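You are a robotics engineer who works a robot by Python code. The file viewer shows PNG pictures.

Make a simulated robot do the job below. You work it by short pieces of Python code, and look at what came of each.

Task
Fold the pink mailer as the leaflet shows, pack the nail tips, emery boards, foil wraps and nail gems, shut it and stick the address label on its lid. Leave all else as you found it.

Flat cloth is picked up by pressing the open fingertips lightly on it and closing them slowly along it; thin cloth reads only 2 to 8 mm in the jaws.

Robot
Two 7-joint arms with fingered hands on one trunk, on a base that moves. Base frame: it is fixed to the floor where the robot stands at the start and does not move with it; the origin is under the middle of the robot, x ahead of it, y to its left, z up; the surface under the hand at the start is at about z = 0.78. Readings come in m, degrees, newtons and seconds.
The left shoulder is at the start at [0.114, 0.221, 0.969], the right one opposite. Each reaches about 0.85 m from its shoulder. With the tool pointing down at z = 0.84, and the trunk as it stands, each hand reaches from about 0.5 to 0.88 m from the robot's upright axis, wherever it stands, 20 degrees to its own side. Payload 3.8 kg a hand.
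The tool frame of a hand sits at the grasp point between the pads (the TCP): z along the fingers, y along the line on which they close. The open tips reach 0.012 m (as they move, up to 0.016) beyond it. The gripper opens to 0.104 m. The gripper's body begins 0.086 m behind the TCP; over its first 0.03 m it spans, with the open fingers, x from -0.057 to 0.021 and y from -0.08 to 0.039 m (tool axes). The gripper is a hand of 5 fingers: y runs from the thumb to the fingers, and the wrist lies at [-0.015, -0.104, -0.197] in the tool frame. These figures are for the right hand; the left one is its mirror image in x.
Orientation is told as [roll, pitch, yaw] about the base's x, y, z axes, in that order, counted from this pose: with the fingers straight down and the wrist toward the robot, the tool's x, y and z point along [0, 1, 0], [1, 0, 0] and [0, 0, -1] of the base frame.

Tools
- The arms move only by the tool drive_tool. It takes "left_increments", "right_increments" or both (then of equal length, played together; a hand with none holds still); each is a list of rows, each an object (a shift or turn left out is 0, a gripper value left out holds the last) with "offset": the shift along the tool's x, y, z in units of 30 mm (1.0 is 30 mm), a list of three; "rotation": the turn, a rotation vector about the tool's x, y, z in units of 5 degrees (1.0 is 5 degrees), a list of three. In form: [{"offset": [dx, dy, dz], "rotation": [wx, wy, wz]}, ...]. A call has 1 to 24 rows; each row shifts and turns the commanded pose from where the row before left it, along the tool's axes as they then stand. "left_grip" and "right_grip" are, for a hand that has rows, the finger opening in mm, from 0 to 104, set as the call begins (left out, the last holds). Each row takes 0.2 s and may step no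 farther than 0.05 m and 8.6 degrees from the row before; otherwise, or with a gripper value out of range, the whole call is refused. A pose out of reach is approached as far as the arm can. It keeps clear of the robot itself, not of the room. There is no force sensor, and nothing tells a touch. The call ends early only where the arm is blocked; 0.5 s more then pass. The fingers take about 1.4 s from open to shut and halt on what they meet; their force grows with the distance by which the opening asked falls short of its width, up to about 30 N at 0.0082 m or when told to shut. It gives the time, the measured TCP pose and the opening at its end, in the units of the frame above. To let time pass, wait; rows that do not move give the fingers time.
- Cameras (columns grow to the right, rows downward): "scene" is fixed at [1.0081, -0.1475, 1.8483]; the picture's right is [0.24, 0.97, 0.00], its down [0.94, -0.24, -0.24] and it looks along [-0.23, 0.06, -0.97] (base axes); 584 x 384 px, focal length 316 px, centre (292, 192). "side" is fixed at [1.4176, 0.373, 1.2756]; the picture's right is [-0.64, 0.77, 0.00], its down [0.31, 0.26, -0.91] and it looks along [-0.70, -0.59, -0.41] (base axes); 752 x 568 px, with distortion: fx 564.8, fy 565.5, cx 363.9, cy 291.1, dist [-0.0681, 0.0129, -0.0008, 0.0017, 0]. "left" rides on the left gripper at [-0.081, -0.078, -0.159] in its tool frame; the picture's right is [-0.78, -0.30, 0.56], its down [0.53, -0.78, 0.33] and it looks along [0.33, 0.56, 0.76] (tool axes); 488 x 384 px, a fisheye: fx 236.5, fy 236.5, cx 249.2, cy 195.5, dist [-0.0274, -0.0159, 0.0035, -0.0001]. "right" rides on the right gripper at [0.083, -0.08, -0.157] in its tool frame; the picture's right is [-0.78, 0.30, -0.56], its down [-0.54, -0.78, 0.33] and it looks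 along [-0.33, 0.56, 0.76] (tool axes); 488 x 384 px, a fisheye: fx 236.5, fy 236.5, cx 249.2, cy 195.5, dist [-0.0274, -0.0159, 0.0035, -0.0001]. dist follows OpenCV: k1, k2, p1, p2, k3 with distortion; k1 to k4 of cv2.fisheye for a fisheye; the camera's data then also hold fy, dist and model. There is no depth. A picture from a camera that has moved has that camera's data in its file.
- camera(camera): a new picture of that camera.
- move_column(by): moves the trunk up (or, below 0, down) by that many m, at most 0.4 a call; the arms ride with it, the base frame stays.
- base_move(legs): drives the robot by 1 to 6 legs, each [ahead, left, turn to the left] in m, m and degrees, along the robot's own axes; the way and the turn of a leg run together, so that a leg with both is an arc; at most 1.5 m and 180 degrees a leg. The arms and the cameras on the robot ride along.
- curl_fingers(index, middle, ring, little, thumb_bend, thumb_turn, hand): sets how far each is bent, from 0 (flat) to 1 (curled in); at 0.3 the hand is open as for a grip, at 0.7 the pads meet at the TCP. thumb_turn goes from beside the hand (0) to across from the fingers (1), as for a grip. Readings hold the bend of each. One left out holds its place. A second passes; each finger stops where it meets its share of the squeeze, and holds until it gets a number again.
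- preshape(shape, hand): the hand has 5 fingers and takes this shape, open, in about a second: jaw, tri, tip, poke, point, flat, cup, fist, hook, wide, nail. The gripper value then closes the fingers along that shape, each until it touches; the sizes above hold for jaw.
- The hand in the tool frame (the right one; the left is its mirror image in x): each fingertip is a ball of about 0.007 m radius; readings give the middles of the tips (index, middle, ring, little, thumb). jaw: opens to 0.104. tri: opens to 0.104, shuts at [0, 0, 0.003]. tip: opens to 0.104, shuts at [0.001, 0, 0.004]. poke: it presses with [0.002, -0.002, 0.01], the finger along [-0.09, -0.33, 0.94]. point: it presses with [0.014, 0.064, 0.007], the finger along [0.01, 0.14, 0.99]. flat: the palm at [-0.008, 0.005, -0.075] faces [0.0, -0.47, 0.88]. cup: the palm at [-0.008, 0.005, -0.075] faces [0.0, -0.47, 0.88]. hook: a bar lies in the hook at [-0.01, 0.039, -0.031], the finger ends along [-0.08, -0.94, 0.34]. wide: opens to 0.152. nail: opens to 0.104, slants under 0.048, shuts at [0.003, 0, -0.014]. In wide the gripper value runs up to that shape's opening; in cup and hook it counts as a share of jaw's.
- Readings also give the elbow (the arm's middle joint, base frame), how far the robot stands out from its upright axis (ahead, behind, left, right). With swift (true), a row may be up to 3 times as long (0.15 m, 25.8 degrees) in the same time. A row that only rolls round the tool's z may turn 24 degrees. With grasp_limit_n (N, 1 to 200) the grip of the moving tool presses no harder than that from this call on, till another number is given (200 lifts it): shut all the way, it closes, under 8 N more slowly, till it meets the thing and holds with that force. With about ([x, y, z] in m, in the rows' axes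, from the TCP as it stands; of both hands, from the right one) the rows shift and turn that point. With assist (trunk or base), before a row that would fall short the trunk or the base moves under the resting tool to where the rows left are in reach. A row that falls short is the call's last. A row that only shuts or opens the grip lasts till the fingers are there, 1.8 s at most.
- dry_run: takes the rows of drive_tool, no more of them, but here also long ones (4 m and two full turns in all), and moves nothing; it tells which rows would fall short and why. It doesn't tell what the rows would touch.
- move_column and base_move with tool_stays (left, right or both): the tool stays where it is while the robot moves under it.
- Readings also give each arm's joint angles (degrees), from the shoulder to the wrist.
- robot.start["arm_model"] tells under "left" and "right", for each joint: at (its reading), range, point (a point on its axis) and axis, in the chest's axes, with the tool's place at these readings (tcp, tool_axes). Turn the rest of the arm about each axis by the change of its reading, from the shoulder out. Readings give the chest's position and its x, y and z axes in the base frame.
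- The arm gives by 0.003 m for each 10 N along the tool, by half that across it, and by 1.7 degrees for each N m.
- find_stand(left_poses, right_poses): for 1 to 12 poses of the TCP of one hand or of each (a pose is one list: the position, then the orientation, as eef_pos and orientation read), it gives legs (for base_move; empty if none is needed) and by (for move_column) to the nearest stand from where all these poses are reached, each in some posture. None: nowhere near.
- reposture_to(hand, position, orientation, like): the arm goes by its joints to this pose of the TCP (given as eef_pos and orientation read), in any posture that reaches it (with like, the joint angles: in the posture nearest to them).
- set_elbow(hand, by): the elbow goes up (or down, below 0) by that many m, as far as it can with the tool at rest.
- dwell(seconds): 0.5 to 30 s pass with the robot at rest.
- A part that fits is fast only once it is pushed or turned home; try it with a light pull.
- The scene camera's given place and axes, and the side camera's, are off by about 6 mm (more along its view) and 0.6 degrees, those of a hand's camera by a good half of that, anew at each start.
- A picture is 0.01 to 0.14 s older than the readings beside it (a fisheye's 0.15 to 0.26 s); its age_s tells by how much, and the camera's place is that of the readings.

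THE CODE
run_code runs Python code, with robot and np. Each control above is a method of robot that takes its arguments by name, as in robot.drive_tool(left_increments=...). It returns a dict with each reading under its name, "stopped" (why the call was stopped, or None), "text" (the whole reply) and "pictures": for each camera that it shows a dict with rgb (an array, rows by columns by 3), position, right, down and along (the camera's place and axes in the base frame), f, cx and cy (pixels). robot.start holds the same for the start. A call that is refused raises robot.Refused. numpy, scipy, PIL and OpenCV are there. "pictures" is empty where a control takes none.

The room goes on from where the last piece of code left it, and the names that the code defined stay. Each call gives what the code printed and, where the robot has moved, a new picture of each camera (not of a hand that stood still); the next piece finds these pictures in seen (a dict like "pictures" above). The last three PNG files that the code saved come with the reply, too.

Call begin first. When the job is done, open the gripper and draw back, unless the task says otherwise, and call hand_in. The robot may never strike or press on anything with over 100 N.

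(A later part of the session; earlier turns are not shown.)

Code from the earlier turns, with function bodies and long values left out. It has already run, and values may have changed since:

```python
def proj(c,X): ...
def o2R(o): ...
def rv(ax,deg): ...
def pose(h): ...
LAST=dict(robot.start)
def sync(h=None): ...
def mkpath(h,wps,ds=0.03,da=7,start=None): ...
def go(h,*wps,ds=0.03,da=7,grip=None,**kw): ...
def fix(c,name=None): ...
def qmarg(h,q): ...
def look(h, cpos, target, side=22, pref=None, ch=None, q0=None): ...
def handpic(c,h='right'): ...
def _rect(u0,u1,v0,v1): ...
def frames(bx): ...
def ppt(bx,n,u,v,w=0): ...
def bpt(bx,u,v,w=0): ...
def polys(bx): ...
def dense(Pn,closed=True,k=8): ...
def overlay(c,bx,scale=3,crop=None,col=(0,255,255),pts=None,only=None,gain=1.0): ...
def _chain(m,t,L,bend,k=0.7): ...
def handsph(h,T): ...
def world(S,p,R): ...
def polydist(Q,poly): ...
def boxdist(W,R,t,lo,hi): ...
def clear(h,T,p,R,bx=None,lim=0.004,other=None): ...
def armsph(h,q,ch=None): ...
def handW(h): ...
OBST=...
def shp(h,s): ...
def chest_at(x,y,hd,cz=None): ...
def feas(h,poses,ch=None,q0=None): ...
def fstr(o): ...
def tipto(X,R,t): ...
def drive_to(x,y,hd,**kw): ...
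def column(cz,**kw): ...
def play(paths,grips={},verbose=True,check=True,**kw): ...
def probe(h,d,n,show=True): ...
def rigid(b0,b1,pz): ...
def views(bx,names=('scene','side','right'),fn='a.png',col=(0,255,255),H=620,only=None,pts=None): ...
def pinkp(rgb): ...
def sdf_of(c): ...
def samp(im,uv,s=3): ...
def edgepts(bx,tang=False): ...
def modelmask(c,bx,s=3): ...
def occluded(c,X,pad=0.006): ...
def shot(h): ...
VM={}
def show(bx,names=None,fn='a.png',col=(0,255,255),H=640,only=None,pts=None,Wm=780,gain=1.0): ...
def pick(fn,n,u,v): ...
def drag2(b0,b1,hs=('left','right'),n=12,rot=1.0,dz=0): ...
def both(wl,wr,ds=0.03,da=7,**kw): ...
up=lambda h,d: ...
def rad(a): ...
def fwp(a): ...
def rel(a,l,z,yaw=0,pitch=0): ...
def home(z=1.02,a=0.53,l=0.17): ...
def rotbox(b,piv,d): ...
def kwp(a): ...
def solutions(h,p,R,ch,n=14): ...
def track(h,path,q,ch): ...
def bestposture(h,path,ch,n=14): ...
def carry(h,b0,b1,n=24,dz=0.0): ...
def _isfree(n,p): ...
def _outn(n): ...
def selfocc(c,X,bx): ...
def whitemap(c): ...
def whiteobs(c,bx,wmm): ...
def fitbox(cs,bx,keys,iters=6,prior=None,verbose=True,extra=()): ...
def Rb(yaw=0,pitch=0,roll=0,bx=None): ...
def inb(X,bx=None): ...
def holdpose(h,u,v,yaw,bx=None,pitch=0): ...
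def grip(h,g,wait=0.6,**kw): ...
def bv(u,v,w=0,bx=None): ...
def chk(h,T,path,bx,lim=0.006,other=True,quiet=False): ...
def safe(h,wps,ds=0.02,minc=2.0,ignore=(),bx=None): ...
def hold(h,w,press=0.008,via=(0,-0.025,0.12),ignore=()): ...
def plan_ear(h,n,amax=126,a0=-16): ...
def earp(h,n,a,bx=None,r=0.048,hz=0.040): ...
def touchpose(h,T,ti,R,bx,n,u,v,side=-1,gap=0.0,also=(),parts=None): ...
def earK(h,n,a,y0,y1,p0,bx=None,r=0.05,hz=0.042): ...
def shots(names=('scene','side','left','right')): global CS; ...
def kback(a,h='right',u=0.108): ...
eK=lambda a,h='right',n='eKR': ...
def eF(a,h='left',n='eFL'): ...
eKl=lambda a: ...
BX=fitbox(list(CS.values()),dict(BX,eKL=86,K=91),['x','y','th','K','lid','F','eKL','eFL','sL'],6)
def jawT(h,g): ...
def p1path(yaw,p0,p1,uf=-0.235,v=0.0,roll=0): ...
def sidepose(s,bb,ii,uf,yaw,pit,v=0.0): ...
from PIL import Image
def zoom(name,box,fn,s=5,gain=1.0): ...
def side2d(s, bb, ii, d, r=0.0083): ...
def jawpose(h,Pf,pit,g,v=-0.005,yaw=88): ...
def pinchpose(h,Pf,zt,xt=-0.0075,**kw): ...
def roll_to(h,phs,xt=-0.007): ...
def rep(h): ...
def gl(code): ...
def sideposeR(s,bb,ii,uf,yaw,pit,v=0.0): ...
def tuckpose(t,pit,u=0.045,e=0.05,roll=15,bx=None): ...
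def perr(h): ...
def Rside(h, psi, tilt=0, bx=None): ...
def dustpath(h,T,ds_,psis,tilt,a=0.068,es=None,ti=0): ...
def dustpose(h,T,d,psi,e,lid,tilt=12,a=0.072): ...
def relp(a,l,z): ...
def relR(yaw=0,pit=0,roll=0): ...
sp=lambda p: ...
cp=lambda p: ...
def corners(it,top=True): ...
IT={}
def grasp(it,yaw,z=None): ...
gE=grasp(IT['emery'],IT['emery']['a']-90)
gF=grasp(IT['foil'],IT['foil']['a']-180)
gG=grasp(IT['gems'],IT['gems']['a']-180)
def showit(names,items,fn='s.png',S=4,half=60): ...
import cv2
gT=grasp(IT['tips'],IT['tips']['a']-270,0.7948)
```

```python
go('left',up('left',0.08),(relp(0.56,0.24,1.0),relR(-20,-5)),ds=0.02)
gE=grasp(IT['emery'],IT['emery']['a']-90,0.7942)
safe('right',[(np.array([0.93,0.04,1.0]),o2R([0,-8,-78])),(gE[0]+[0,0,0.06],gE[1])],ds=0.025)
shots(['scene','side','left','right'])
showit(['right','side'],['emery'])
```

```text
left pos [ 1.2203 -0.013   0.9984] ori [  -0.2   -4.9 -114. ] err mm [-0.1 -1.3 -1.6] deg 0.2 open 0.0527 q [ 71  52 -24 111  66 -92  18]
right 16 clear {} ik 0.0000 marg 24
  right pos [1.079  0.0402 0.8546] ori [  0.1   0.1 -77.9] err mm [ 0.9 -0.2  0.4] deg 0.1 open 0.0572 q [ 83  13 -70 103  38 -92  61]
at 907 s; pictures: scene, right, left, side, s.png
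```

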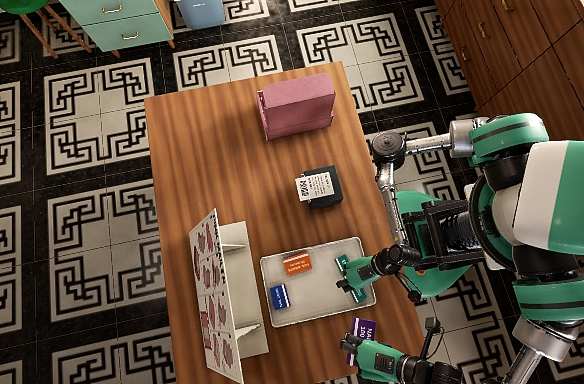

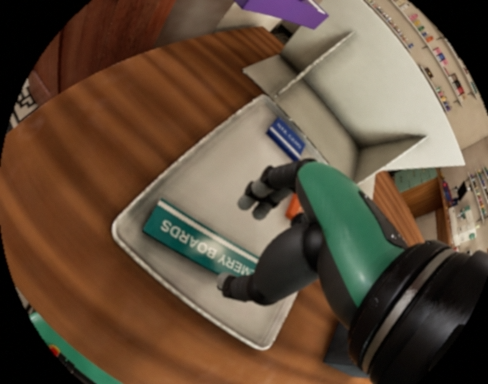

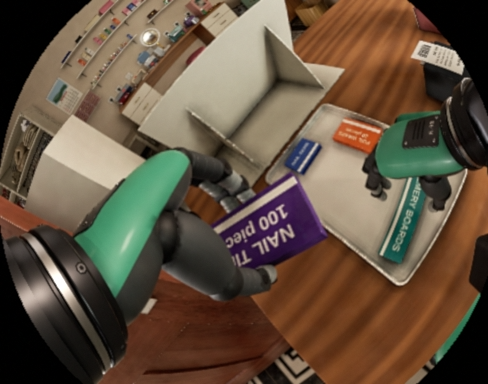

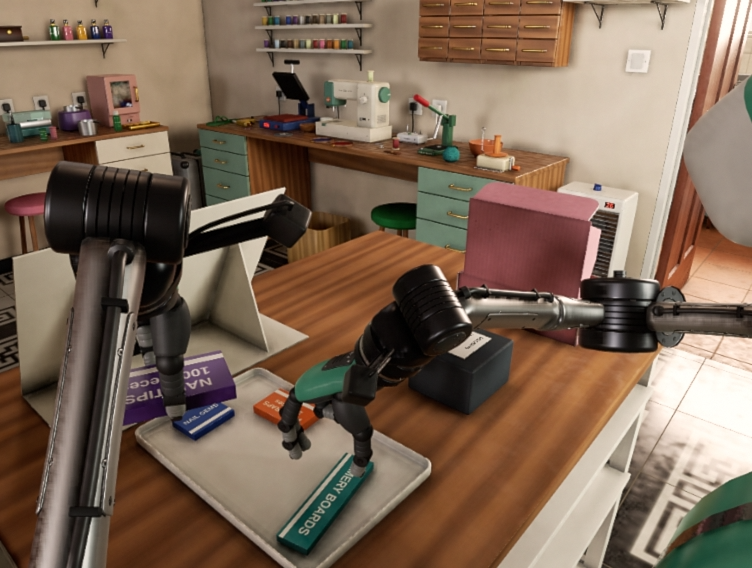

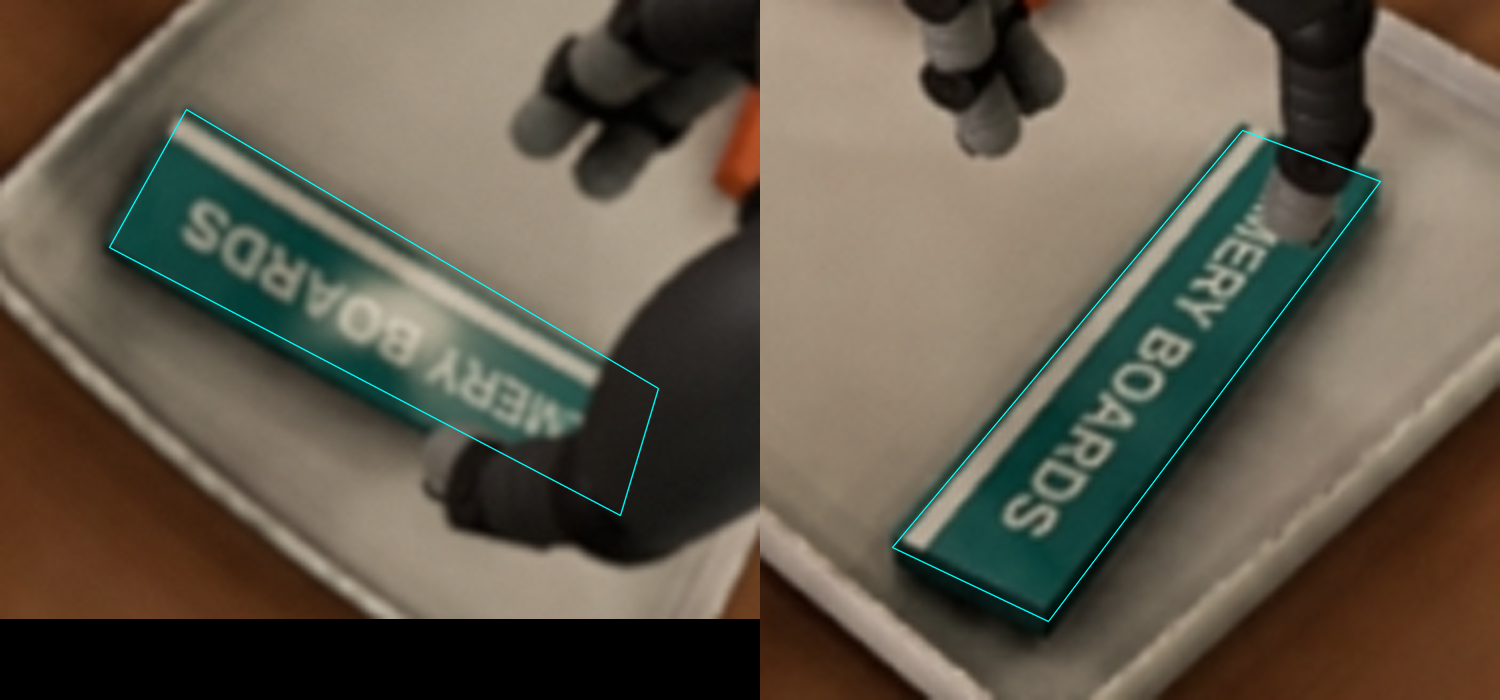

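```python
print(LAST['right_elbow'])
gE=(gE[0]+[0.001,0.001,0.0002],gE[1])
go('right',(gE[0]+[0,0,0.015],gE[1]),ds=0.012); go('right',gE,ds=0.004); print(LAST['right_elbow'])
grip('right',0,wait=0.8,grasp_limit_n=10)
go('right',up('right',0.03),ds=0.006); print(LAST['right_opening'])
shots(['side','right','left']); showit(['right','side'],['emery'])
```

```text
[0.7381, 0.227, 0.9541]
  right pos [1.0805 0.0411 0.8103] ori [  0.1   0.1 -77.9] err mm [ 1.4 -0.3  0.9] deg 0.1 open 0.0572 q [ 79  13 -73 102  34 -88  62]
  right pos [1.0812 0.0407 0.7952] ori [ -0.1  -0.1 -77.9] err mm [ 2.1 -0.7  0.8] deg 0.1 open 0.0573 q [ 78  14 -74 102  32 -86  62]
[0.7361, 0.2372, 0.931]
right opening 0.0372 [[0.0089, 0.0232, 0.0034], [-0.01, 0.0228, 0.0041], [-0.0252, -0.0075, -0.0561], [-0.036, -0.0086, -0.0622], [-0.0007, -0.0293, 0.0022]]
  right pos [1.0801 0.0418 0.8249] ori [ -0.1   0.  -77.9] err mm [1.  0.4 0.5] deg 0.1 open 0.0359 q [ 81  13 -72 102  35 -89  62]
0.0359
at 913 s; pictures: scene, right, side, s.png
```

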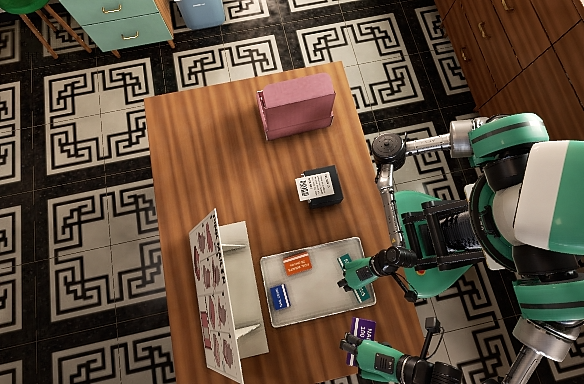

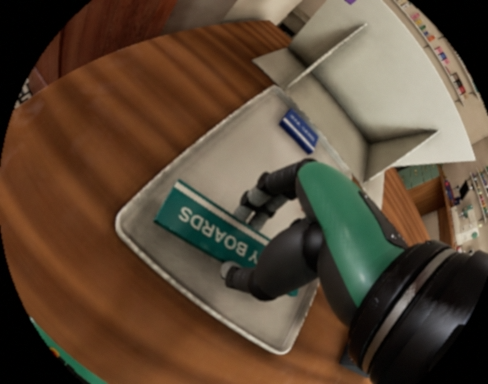

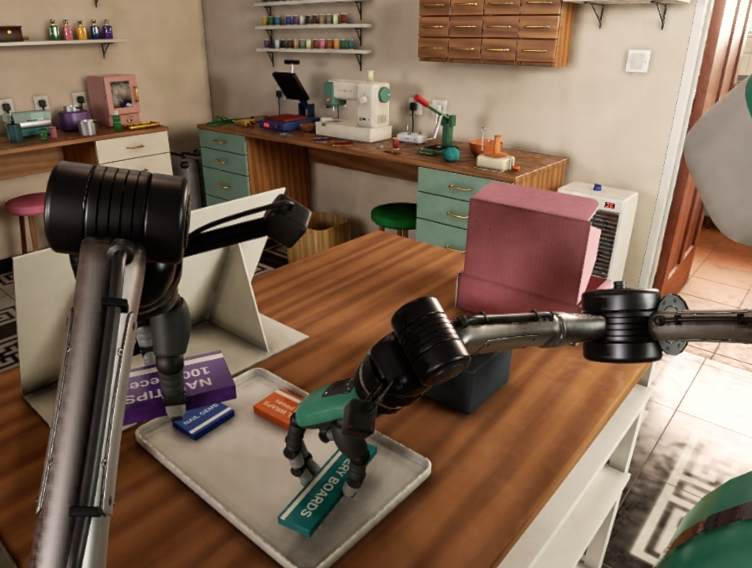

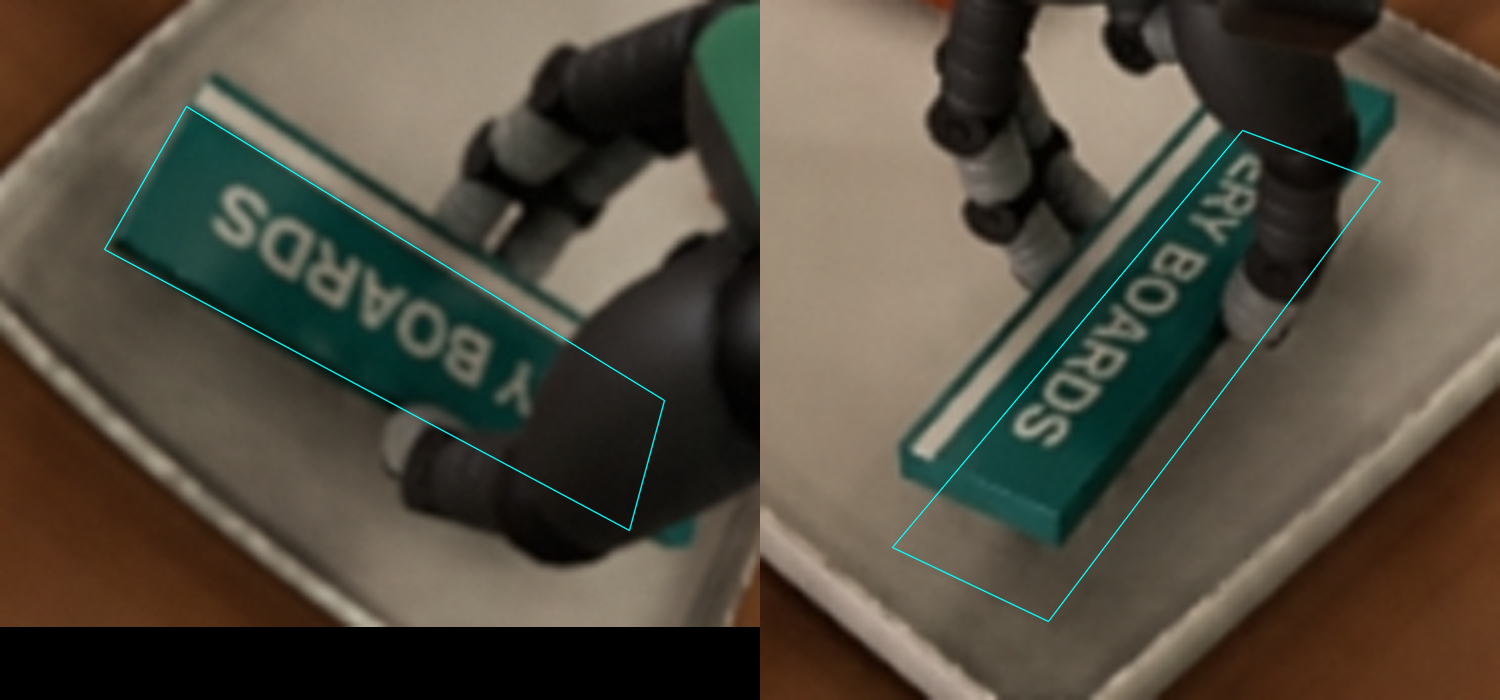

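```python
go('right',up('right',0.08),(relp(0.56,-0.20,1.0),relR(15,-5)),ds=0.02)
column(1.17); sync()
print(pose('left')[0],pose('right')[0],LAST['left_elbow'],LAST['right_elbow'])
drive_to(0.62,0.66,-90); drive_to(0.10,0.70,-45); drive_to(-0.17,0.42,0); drive_to(-0.15,0.0,0); sync()
print(LAST['left_opening'],LAST['right_opening'])
shots(['scene','side','left','right'])
b=fitbox(list(CS.values()),BX,['x','y','th','lid','dR','dL','T'],iters=6)
show(b,['left','right'],'s.png',only=['lid','T','K','dR','dL','F','base'])
```

```text
right pos [0.7827 0.0179 0.9986] ori [  0.   -4.9 -78.8] err mm [ 1.3 -1.1 -1.4] deg 0.2 open 0.0346 q [ 82  55 -40 114  66 -89  31]
chest [1.0214, 0.5593, 1.1784] None
[ 1.22   -0.0133  1.1034] [0.7832 0.0173 1.1049] [1.4229, 0.2981, 1.0785] [0.5948, 0.3416, 1.0893]
base [0.6195, 0.6576, -89.8] None
base [0.0985, 0.7051, -45.0] None
base [-0.1733, 0.4138, 0.5] None
base [-0.1477, 0.0085, 0.3] None
0.0515 0.0334
fit x=0.4607 y=-0.0025 th=-89.0(0) lid=5.7(0) dR=84.8(5) dL=82.0(3) T=69.6(1) | n [216, 200, 292, 300] [0, 0, 39, 34] med 0.77
at 936 s; pictures: scene, right, left, side, s.png
```

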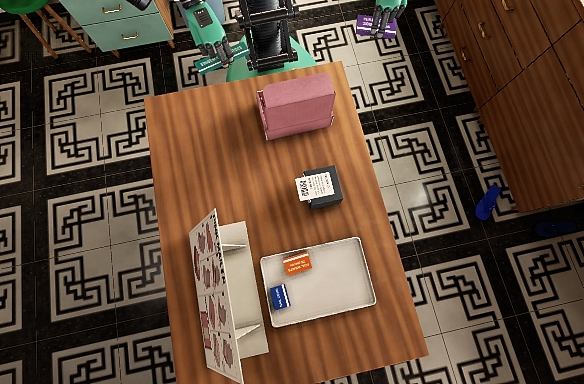

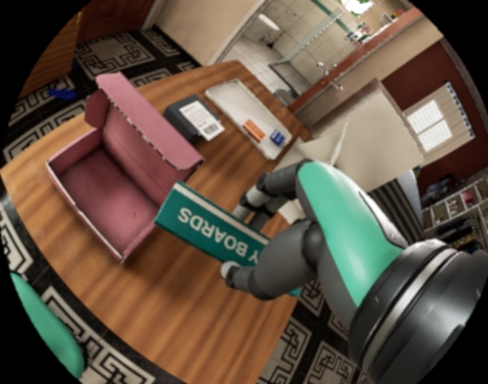

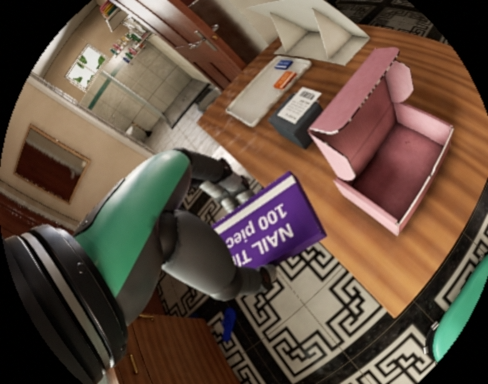

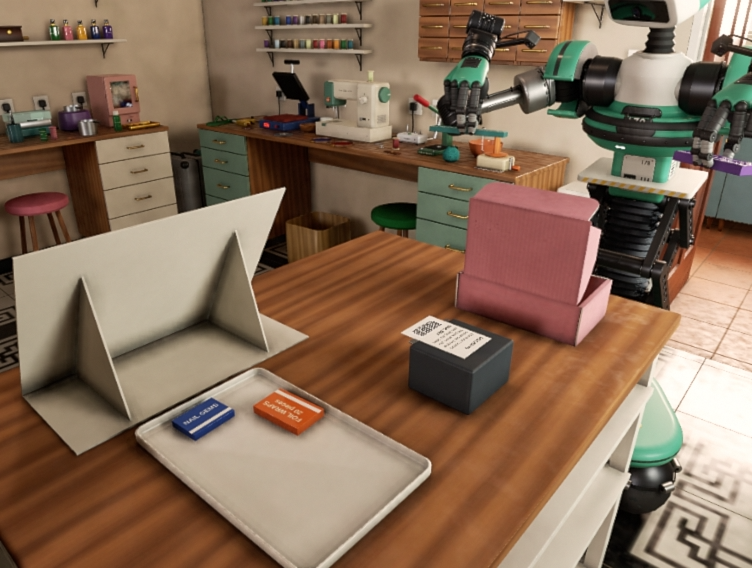

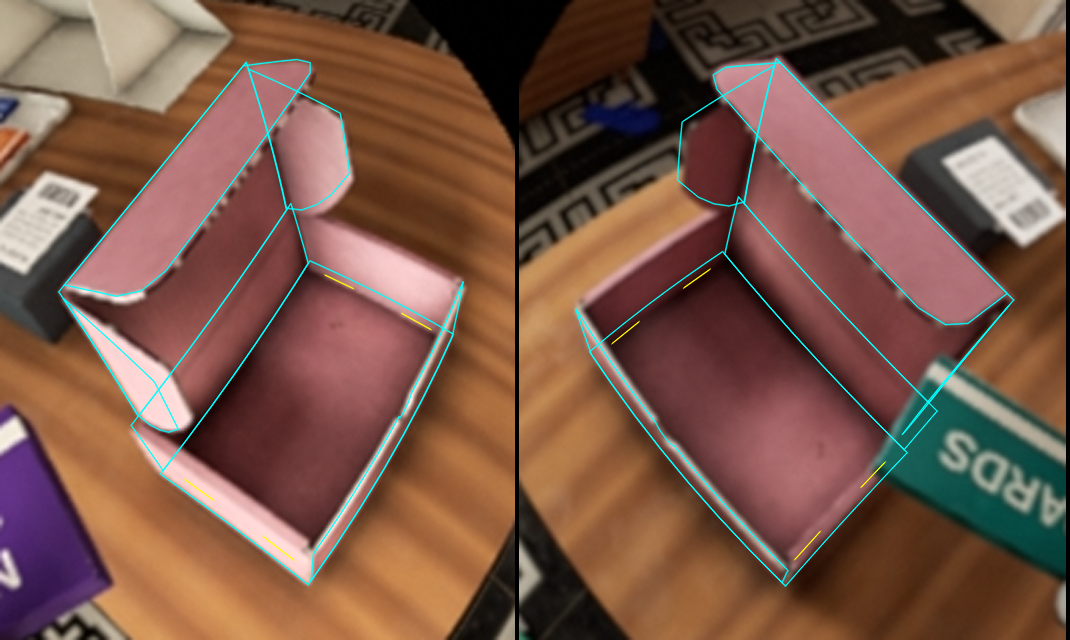

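```python
BX.update(x=0.461,y=-0.002,th=-88.95,lid=6,dR=85,dL=91,T=69)
TL3=np.array(LAST['left_fingertips']); TR3=np.array(LAST['right_fingertips']); print(TL3,TR3)
Ro=TL3.copy(); Ro[:2,1]+=0.004; Ro[4,1]-=0.004
for v in (0.005,0.012,0.018,0.024):
    print(v,clear('left',handsph('left',Ro),bpt(BX,0,v,0.013),Rb(0,0),bx=BX,lim=0.012))
Ro=TR3.copy(); Ro[:2,1]+=0.004; Ro[4,1]-=0.004
for v in (-0.02,-0.028,-0.035):
    print(v,clear('right',handsph('right',Ro),bpt(BX,0,v,0.013),Rb(0,0),bx=BX,lim=0.012))
wps=[(bpt(BX,-0.12,-0.09,0.22),Rb(-12,-5)),(bpt(BX,-0.01,-0.06,0.125),Rb(0,-5)),(bpt(BX,0,-0.015,0.088),Rb(0,0)),(bpt(BX,0,0.012,0.03),Rb(0,0))]
pth=mkpath('left',wps,0.02); chk('left',TL3,pth,BX,0.02)
```

```text
[[-0.0084  0.0341  0.0039]
 [ 0.008   0.034   0.0041]
 [ 0.0249 -0.004  -0.0651]
 [ 0.0363 -0.0048 -0.0706]
 [-0.0015 -0.0343  0.0036]] [[ 0.0091  0.023   0.0038]
 [-0.0092  0.0232  0.0026]
 [-0.0258 -0.0059 -0.0663]
 [-0.0361 -0.0058 -0.0711]
 [ 0.0001 -0.0266  0.0027]]
0.005 {'base': ('middle3', 0.9), 'K': ('middle1', 8.6), 'table': ('middle3', 2.9)}
0.012 {'base': ('middle3', 0.9), 'K': ('middle1', 1.7), 'table': ('middle3', 2.9)}
0.018 {'base': ('middle3', 0.9), 'K': ('middle1', -4.3), 'lid': ('middle1', 10.2), 'table': ('middle3', 2.9)}
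0.024 {'base': ('middle3', 0.9), 'K': ('middle2', -8.9), 'lid': ('middle1', 5.4), 'table': ('middle3', 2.9)}
-0.02 {'base': ('index3', 1.2), 'F': ('thumb1', 2.7), 'table': ('index3', 3.2)}
-0.028 {'base': ('index3', 1.2), 'F': ('thumb1', -5.3), 'table': ('index3', 3.2)}
-0.035 {'base': ('index3', 1.2), 'F': ('thumb1', -12.3), 'table': ('index3', 3.2)}
left 24 clear {'lid': ('middle1', 6.2, 23), 'K': ('middle1', 3.9, 23), 'base': ('middle3', 17.9, 23), 'table': ('middle3', 19.9, 23)} ik 0.0000 marg 25
at 936 s; pictures: none, as the robot has not moved
```

```python
wps=[(bpt(BX,-0.12,-0.09,0.22),Rb(-12,-5)),(bpt(BX,-0.01,-0.06,0.125),Rb(0,-5)),(bpt(BX,0,-0.015,0.088),Rb(0,0)),(bpt(BX,0,0.004,0.06),Rb(0,0)),(bpt(BX,0,0.004,0.022),Rb(0,0))]
safe('left',wps,ds=0.02)
go('left',(bpt(BX,0,0.004,0.0128),Rb(0,0)),ds=0.004)
grip('left',56,wait=0.5); grip('left',62,wait=0.5)
go('left',up('left',0.026),ds=0.008)
shots(['scene','side','left','right'])
IT['tips'].update(x=bpt(BX,0,0.004)[0],y=bpt(BX,0,0.004)[1],a=BX['th'],z=0.7965,W=0.055)
showit(['left','right'],['tips'])
Tc=TL3.copy(); Tc[:2,1]=0.009; Tc[4,1]=-0.009
for yaw,pit in ((0,0),(0,12),(0,20),(-30,0),(-30,10),(-55,0)):
    R=Rb(yaw,pit); s=''
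    for v in (-0.034,0.012):
        p,_=tipto(bpt(BX,0,v,0.0105),R,Tc[:2].mean(0))
        c=clear('left',handsph('left',Tc),p,R,bx=BX,lim=0.012); s+=str({k:x for k,x in c.items() if k!='table'})
    print(yaw,pit,s)
```

```text
left 24 clear {} ik 0.0000 marg 25
  left pos [ 0.4647 -0.0023  0.802 ] ori [0.1 0.1 0.9] err mm [-0.3 -0.4 -1. ] deg 0.2 open 0.0517 q [ 55   7 -56  70  14 -71  52]
  left pos [ 0.4644 -0.0024  0.7951] ori [0.1 0.  0.9] err mm [-0.6 -0.5  1.3] deg 0.2 open 0.0516 q [ 54   7 -57  70  13 -70  52]
left opening 0.0567 [[-0.0088, 0.0355, 0.0044], [0.0091, 0.0363, 0.0043], [0.0249, -0.004, -0.0651], [0.0363, -0.0048, -0.0706], [0.0009, -0.0353, 0.0032]]
left opening 0.0628 [[-0.0094, 0.0386, 0.0039], [0.0096, 0.0402, 0.0042], [0.0249, -0.004, -0.0651], [0.0363, -0.0048, -0.0706], [0.001, -0.0395, 0.0027]]
  left pos [ 0.465  -0.0019  0.8207] ori [ 0.  -0.1  0.9] err mm [0.  0.  0.9] deg 0.2 open 0.0621 q [ 56   8 -57  72  15 -74  52]
0 0 {'base': ('middle3', 2.4), 'F': ('thumb1', -3.9)}{'base': ('middle3', 2.4)}
0 12 {'base': ('middle3', 2.4), 'F': ('thumb1', 8.8)}{'base': ('middle3', 2.4)}
0 20 {'base': ('middle3', 2.4)}{'base': ('middle3', 2.4), 'T': ('wrist', 0.6)}
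-30 0 {'base': ('middle3', 2.4), 'F': ('thumb1', -3.2)}{'base': ('middle3', 2.4)}
-30 10 {'base': ('middle3', 2.4), 'F': ('thumb1', 6.6)}{'base': ('middle3', 2.4)}
-55 0 {'base': ('middle3', 2.4), 'F': ('thumb1', 4.7)}{'base': ('middle3', 2.4), 'dL': ('wrist', 8.7)}
at 947 s; pictures: scene, left, side, s.png
```

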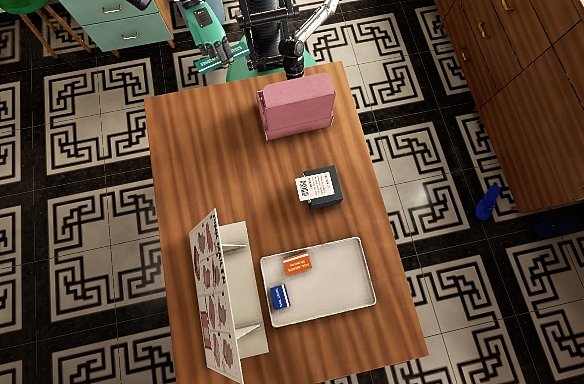

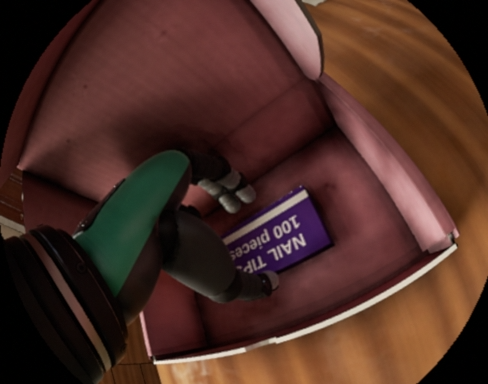

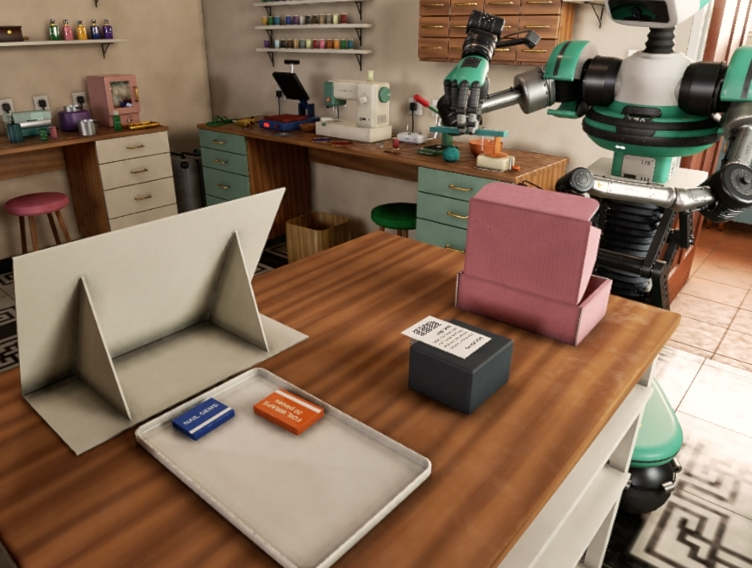

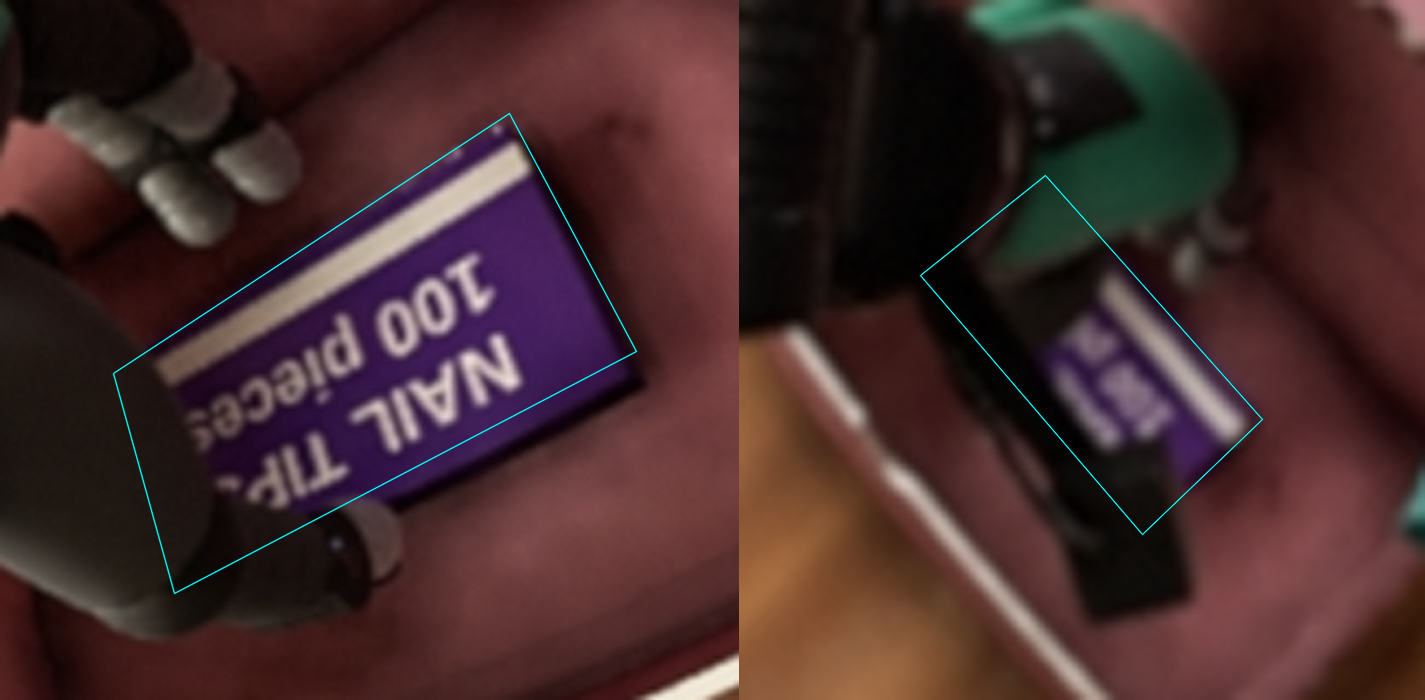

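```python
grip('left',3,wait=1.0)
Tc=np.array(LAST['left_fingertips']); tm=Tc[:2].mean(0)
a1=tipto(bpt(BX,0,-0.037,0.034),Rb(0,14),tm); a2=tipto(bpt(BX,0,-0.038,0.0108),Rb(0,14),tm); a3=tipto(bpt(BX,0,0.009,0.0108),Rb(0,5),tm)
safe('left',[a1,a2],ds=0.008,ignore=('base','table'))
safe('left',[a3],ds=0.005,ignore=('base','table'))
safe('left',[tipto(bpt(BX,0,-0.005,0.035),Rb(0,3),tm)],ds=0.01,ignore=('base','table'))
shots(['left']); IT['tips'].update(x=bpt(BX,0,0.044)[0],y=bpt(BX,0,0.044)[1]); showit(['left'],['tips'])
safe('left',[(bpt(BX,0,-0.025,0.095),Rb(0,0)),(bpt(BX,-0.02,-0.07,0.13),Rb(-5,-5)),(bpt(BX,-0.21,-0.08,0.20),Rb(-20,-12))],ds=0.025)
```

```text
left opening 0.0031 [[-0.0086, 0.0092, 0.0038], [0.0092, 0.0093, 0.0038], [0.0253, -0.0074, -0.0559], [0.0363, -0.0082, -0.0621], [0.0, -0.0103, 0.003]]
left 10 clear {'F': ('thumb1', 3.8, 9), 'base': ('middle3', 2.8, 9), 'table': ('middle3', 4.8, 9)} ik 0.0000 marg 32
  left pos [ 0.4177 -0.0037  0.8036] ori [ 0.  13.4  1.1] err mm [ 2.7 -0.6  5.9] deg 0.6 open 0.0031 q [ 55   7 -54  72  24 -83  48]
left 10 clear {'base': ('index3', 2.8, 0), 'F': ('thumb1', 7.6, 0), 'table': ('index3', 4.8, 0)} ik 0.0000 marg 31
  left pos [ 0.4604 -0.0025  0.8008] ori [0.1 4.3 0.8] err mm [-0.7 -0.2  4.4] deg 0.8 open 0.0035 q [ 56   6 -55  67  18 -74  49]
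left 3 clear {} ik 0.0000 marg 30
  left pos [ 0.447  -0.0026  0.8202] ori [-0.2  3.   0.9] err mm [ 0.  -0.  -0.1] deg 0.2 open 0.0025 q [ 56   9 -56  75  18 -77  51]
left 15 clear {} ik 0.0000 marg 23
  left pos [0.3769 0.2083 0.9814] ori [  0.1 -11.9 -19. ] err mm [-0.3  1.8  0.4] deg 0.1 open 0.0032 q [ 42  59 -31 121  51 -65  27]
at 960 s; pictures: scene, left, side, s.png
```

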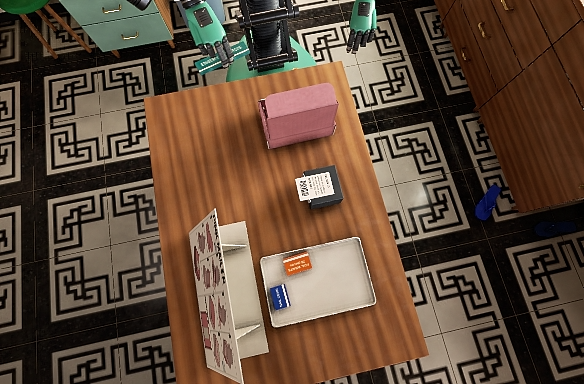

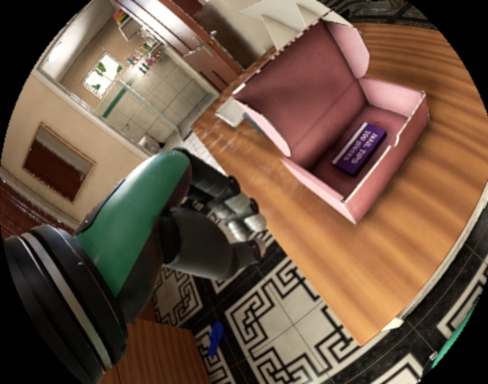

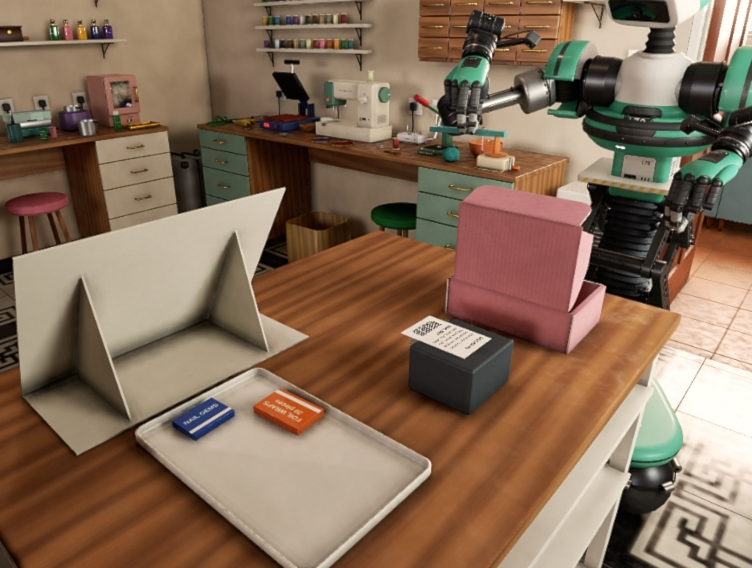

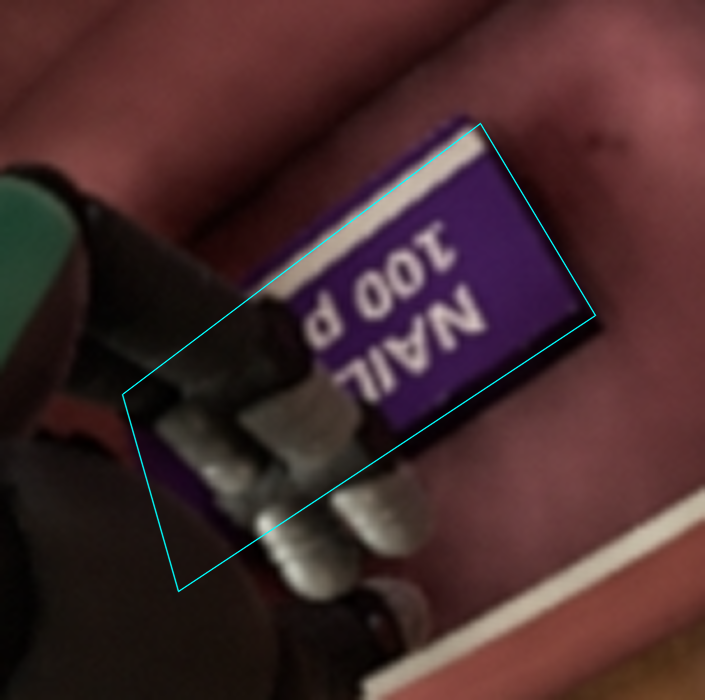

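```python
shots(['scene','side','left','right'])
b=fitbox(list(CS.values()),dict(BX,x=BX['x']+0.045),['x','y','th'],iters=7,span=30)
b=fitbox(list(CS.values()),b,['x','y','th','lid','T'],iters=4)
BX.update({k:b[k] for k in ('x','y','th','lid','T')})
drive_to(-0.11,0.05,0,tool_stays='both'); sync()
safe('right',[(bpt(BX,0.12,-0.10,0.24),Rb(12,-5)),(bpt(BX,0.01,-0.07,0.135),Rb(0,-5))],ds=0.025)
shots(['scene','side','left','right'])
b=fitbox(list(CS.values()),BX,['x','y','th','lid','T'],iters=4)
IT['tips'].update(x=bpt(b,0,0.002)[0],y=bpt(b,0,0.002)[1],a=b['th'])
show(b,['left','right'],'s0.png',only=['lid','T','K','dR','dL','F','base'])
showit(['left','right'],['tips'])
```

```text
fit x=0.4965 y=-0.0024 th=-89.1(0) | n [213, 171, 312, 307] [0, 0, 35, 38] med 0.84
fit x=0.4961 y=-0.0022 th=-89.2(0) lid=5.5(0) T=68.7(0) | n [212, 171, 263, 302] [0, 0, 34, 41] med 0.75
base [-0.108, 0.0452, -0.1] None
right 12 clear {} ik 0.0000 marg 22
  right pos [ 0.4281 -0.0109  0.9154] ori [-0.3 -5.2  0.9] err mm [ 1.8  2.3 -0.6] deg 0.4 open 0.0327 q [ 52  28 -52 110  19 -89  54]
fit x=0.4969 y=-0.0025 th=-89.5(0) lid=6.1(0) T=69.6(1) | n [215, 170, 228, 151] [0, 0, 33, 18] med 0.78
at 966 s; pictures: scene, right, side, s0.png, s.png
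```

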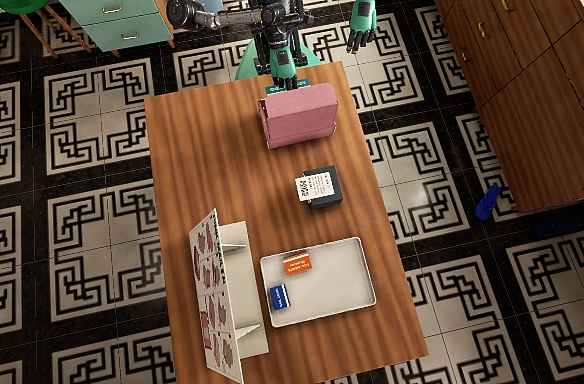

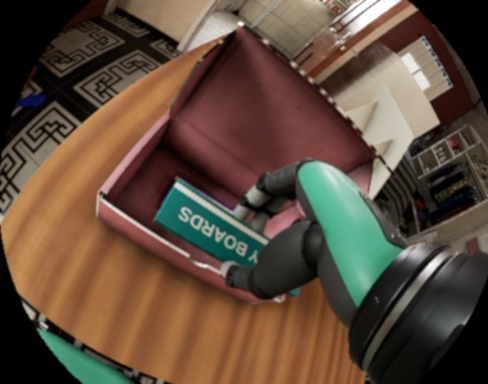

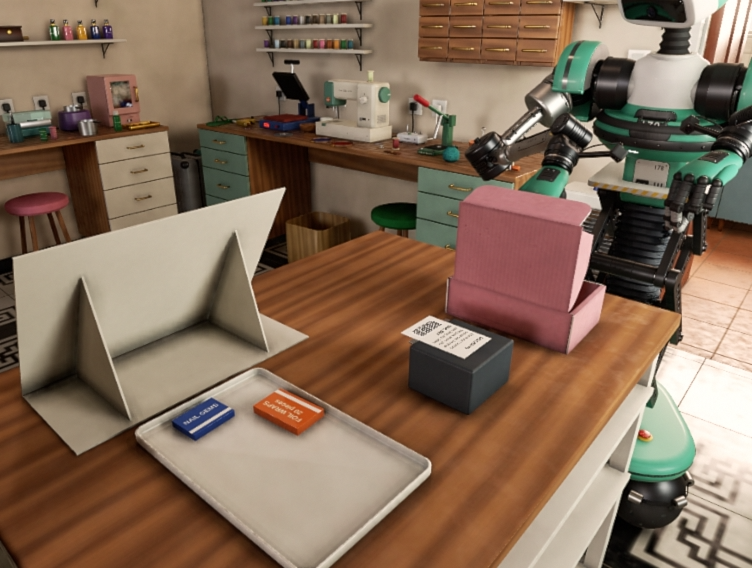

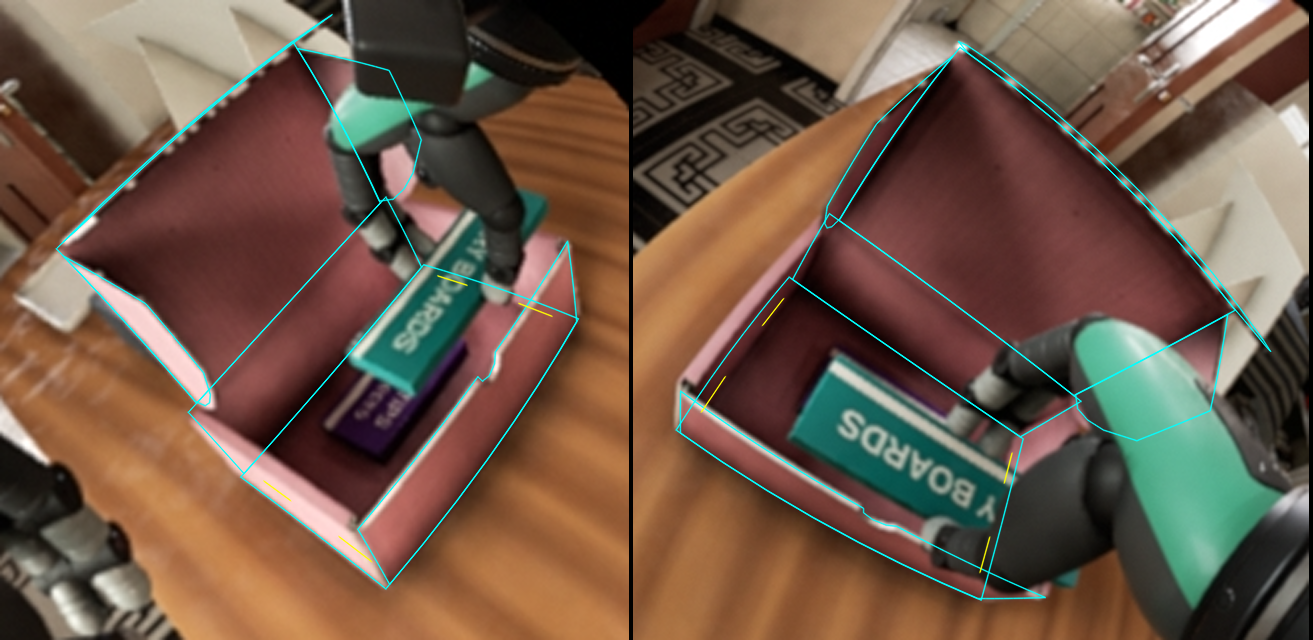

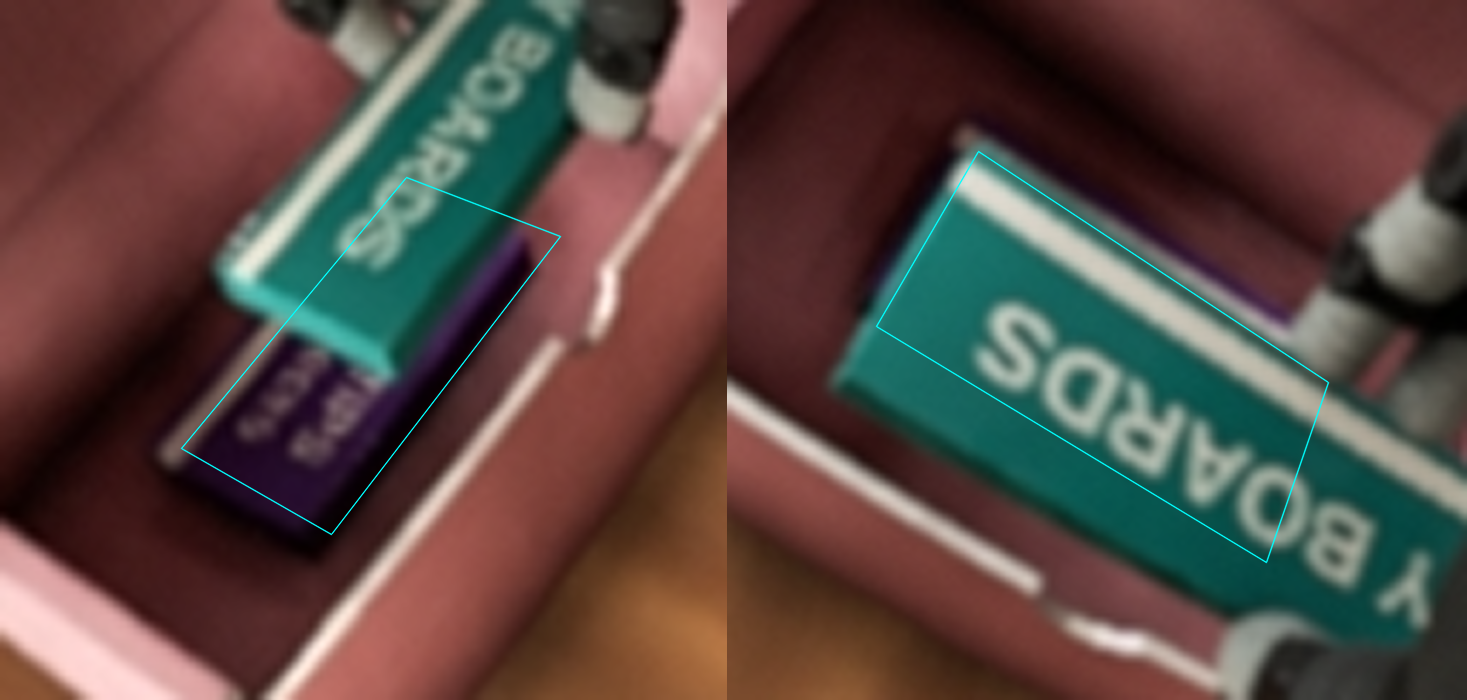

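```python
BX.update({k:b[k] for k in ('x','y','th','lid','T')})
safe('right',[(bpt(BX,0,-0.015,0.088),Rb(0,0)),(bpt(BX,-0.002,0.011,0.06),Rb(0,0)),(bpt(BX,-0.002,0.011,0.037),Rb(0,0))],ds=0.015)
go('right',(bpt(BX,-0.002,0.011,0.0272),Rb(0,0)),ds=0.004)
grip('right',39,wait=0.5); grip('right',46,wait=0.5)
go('right',up('right',0.024),ds=0.008)
safe('right',[(bpt(BX,0,-0.02,0.095),Rb(0,0)),(bpt(BX,0.02,-0.07,0.13),Rb(5,-5)),(bpt(BX,0.14,-0.09,0.20),Rb(15,-10))],ds=0.025)
shots(['scene','side','left','right'])
IT['emery'].update(x=bpt(BX,-0.002,0.009)[0],y=bpt(BX,-0.002,0.009)[1],a=BX['th'],z=0.806)
showit(['left','right'],['emery'])
```

```text
right 10 clear {} ik 0.0000 marg 29
  right pos [0.509  0.0005 0.8172] ori [-0.3  0.   0.7] err mm [ 1.1  0.9 -0.8] deg 0.4 open 0.0329 q [ 55  16 -55  77  20 -71  47]
  right pos [ 0.512  -0.0003  0.8098] ori [-0.3 -0.1  0.6] err mm [4.1 0.1 1.6] deg 0.3 open 0.0329 q [ 55  16 -55  76  19 -70  48]
right opening 0.039 [[0.0089, 0.0259, 0.0039], [-0.0088, 0.026, 0.0042], [-0.0258, -0.0059, -0.0663], [-0.0361, -0.0058, -0.0711], [0.0002, -0.0289, 0.0025]]
right opening 0.046 [[0.0096, 0.0294, 0.0036], [-0.0073, 0.0316, 0.0048], [-0.0244, -0.0074, -0.0548], [-0.0358, -0.0085, -0.0623], [-0.0002, -0.0311, 0.0026]]
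  right pos [ 0.51   -0.0004  0.8321] ori [-0.2 -0.1  0.6] err mm [ 2.1  0.  -0.1] deg 0.3 open 0.046 q [ 56  17 -55  78  21 -73  48]
right 12 clear {} ik 0.0000 marg 21
  right pos [ 0.4077 -0.1434  0.9817] ori [ -0.3 -10.   15.5] err mm [-0.3 -0.2  0.7] deg 0.3 open 0.0457 q [ 44  58 -34 123  47 -71  34]
at 977 s; pictures: scene, right, side, s.png
```

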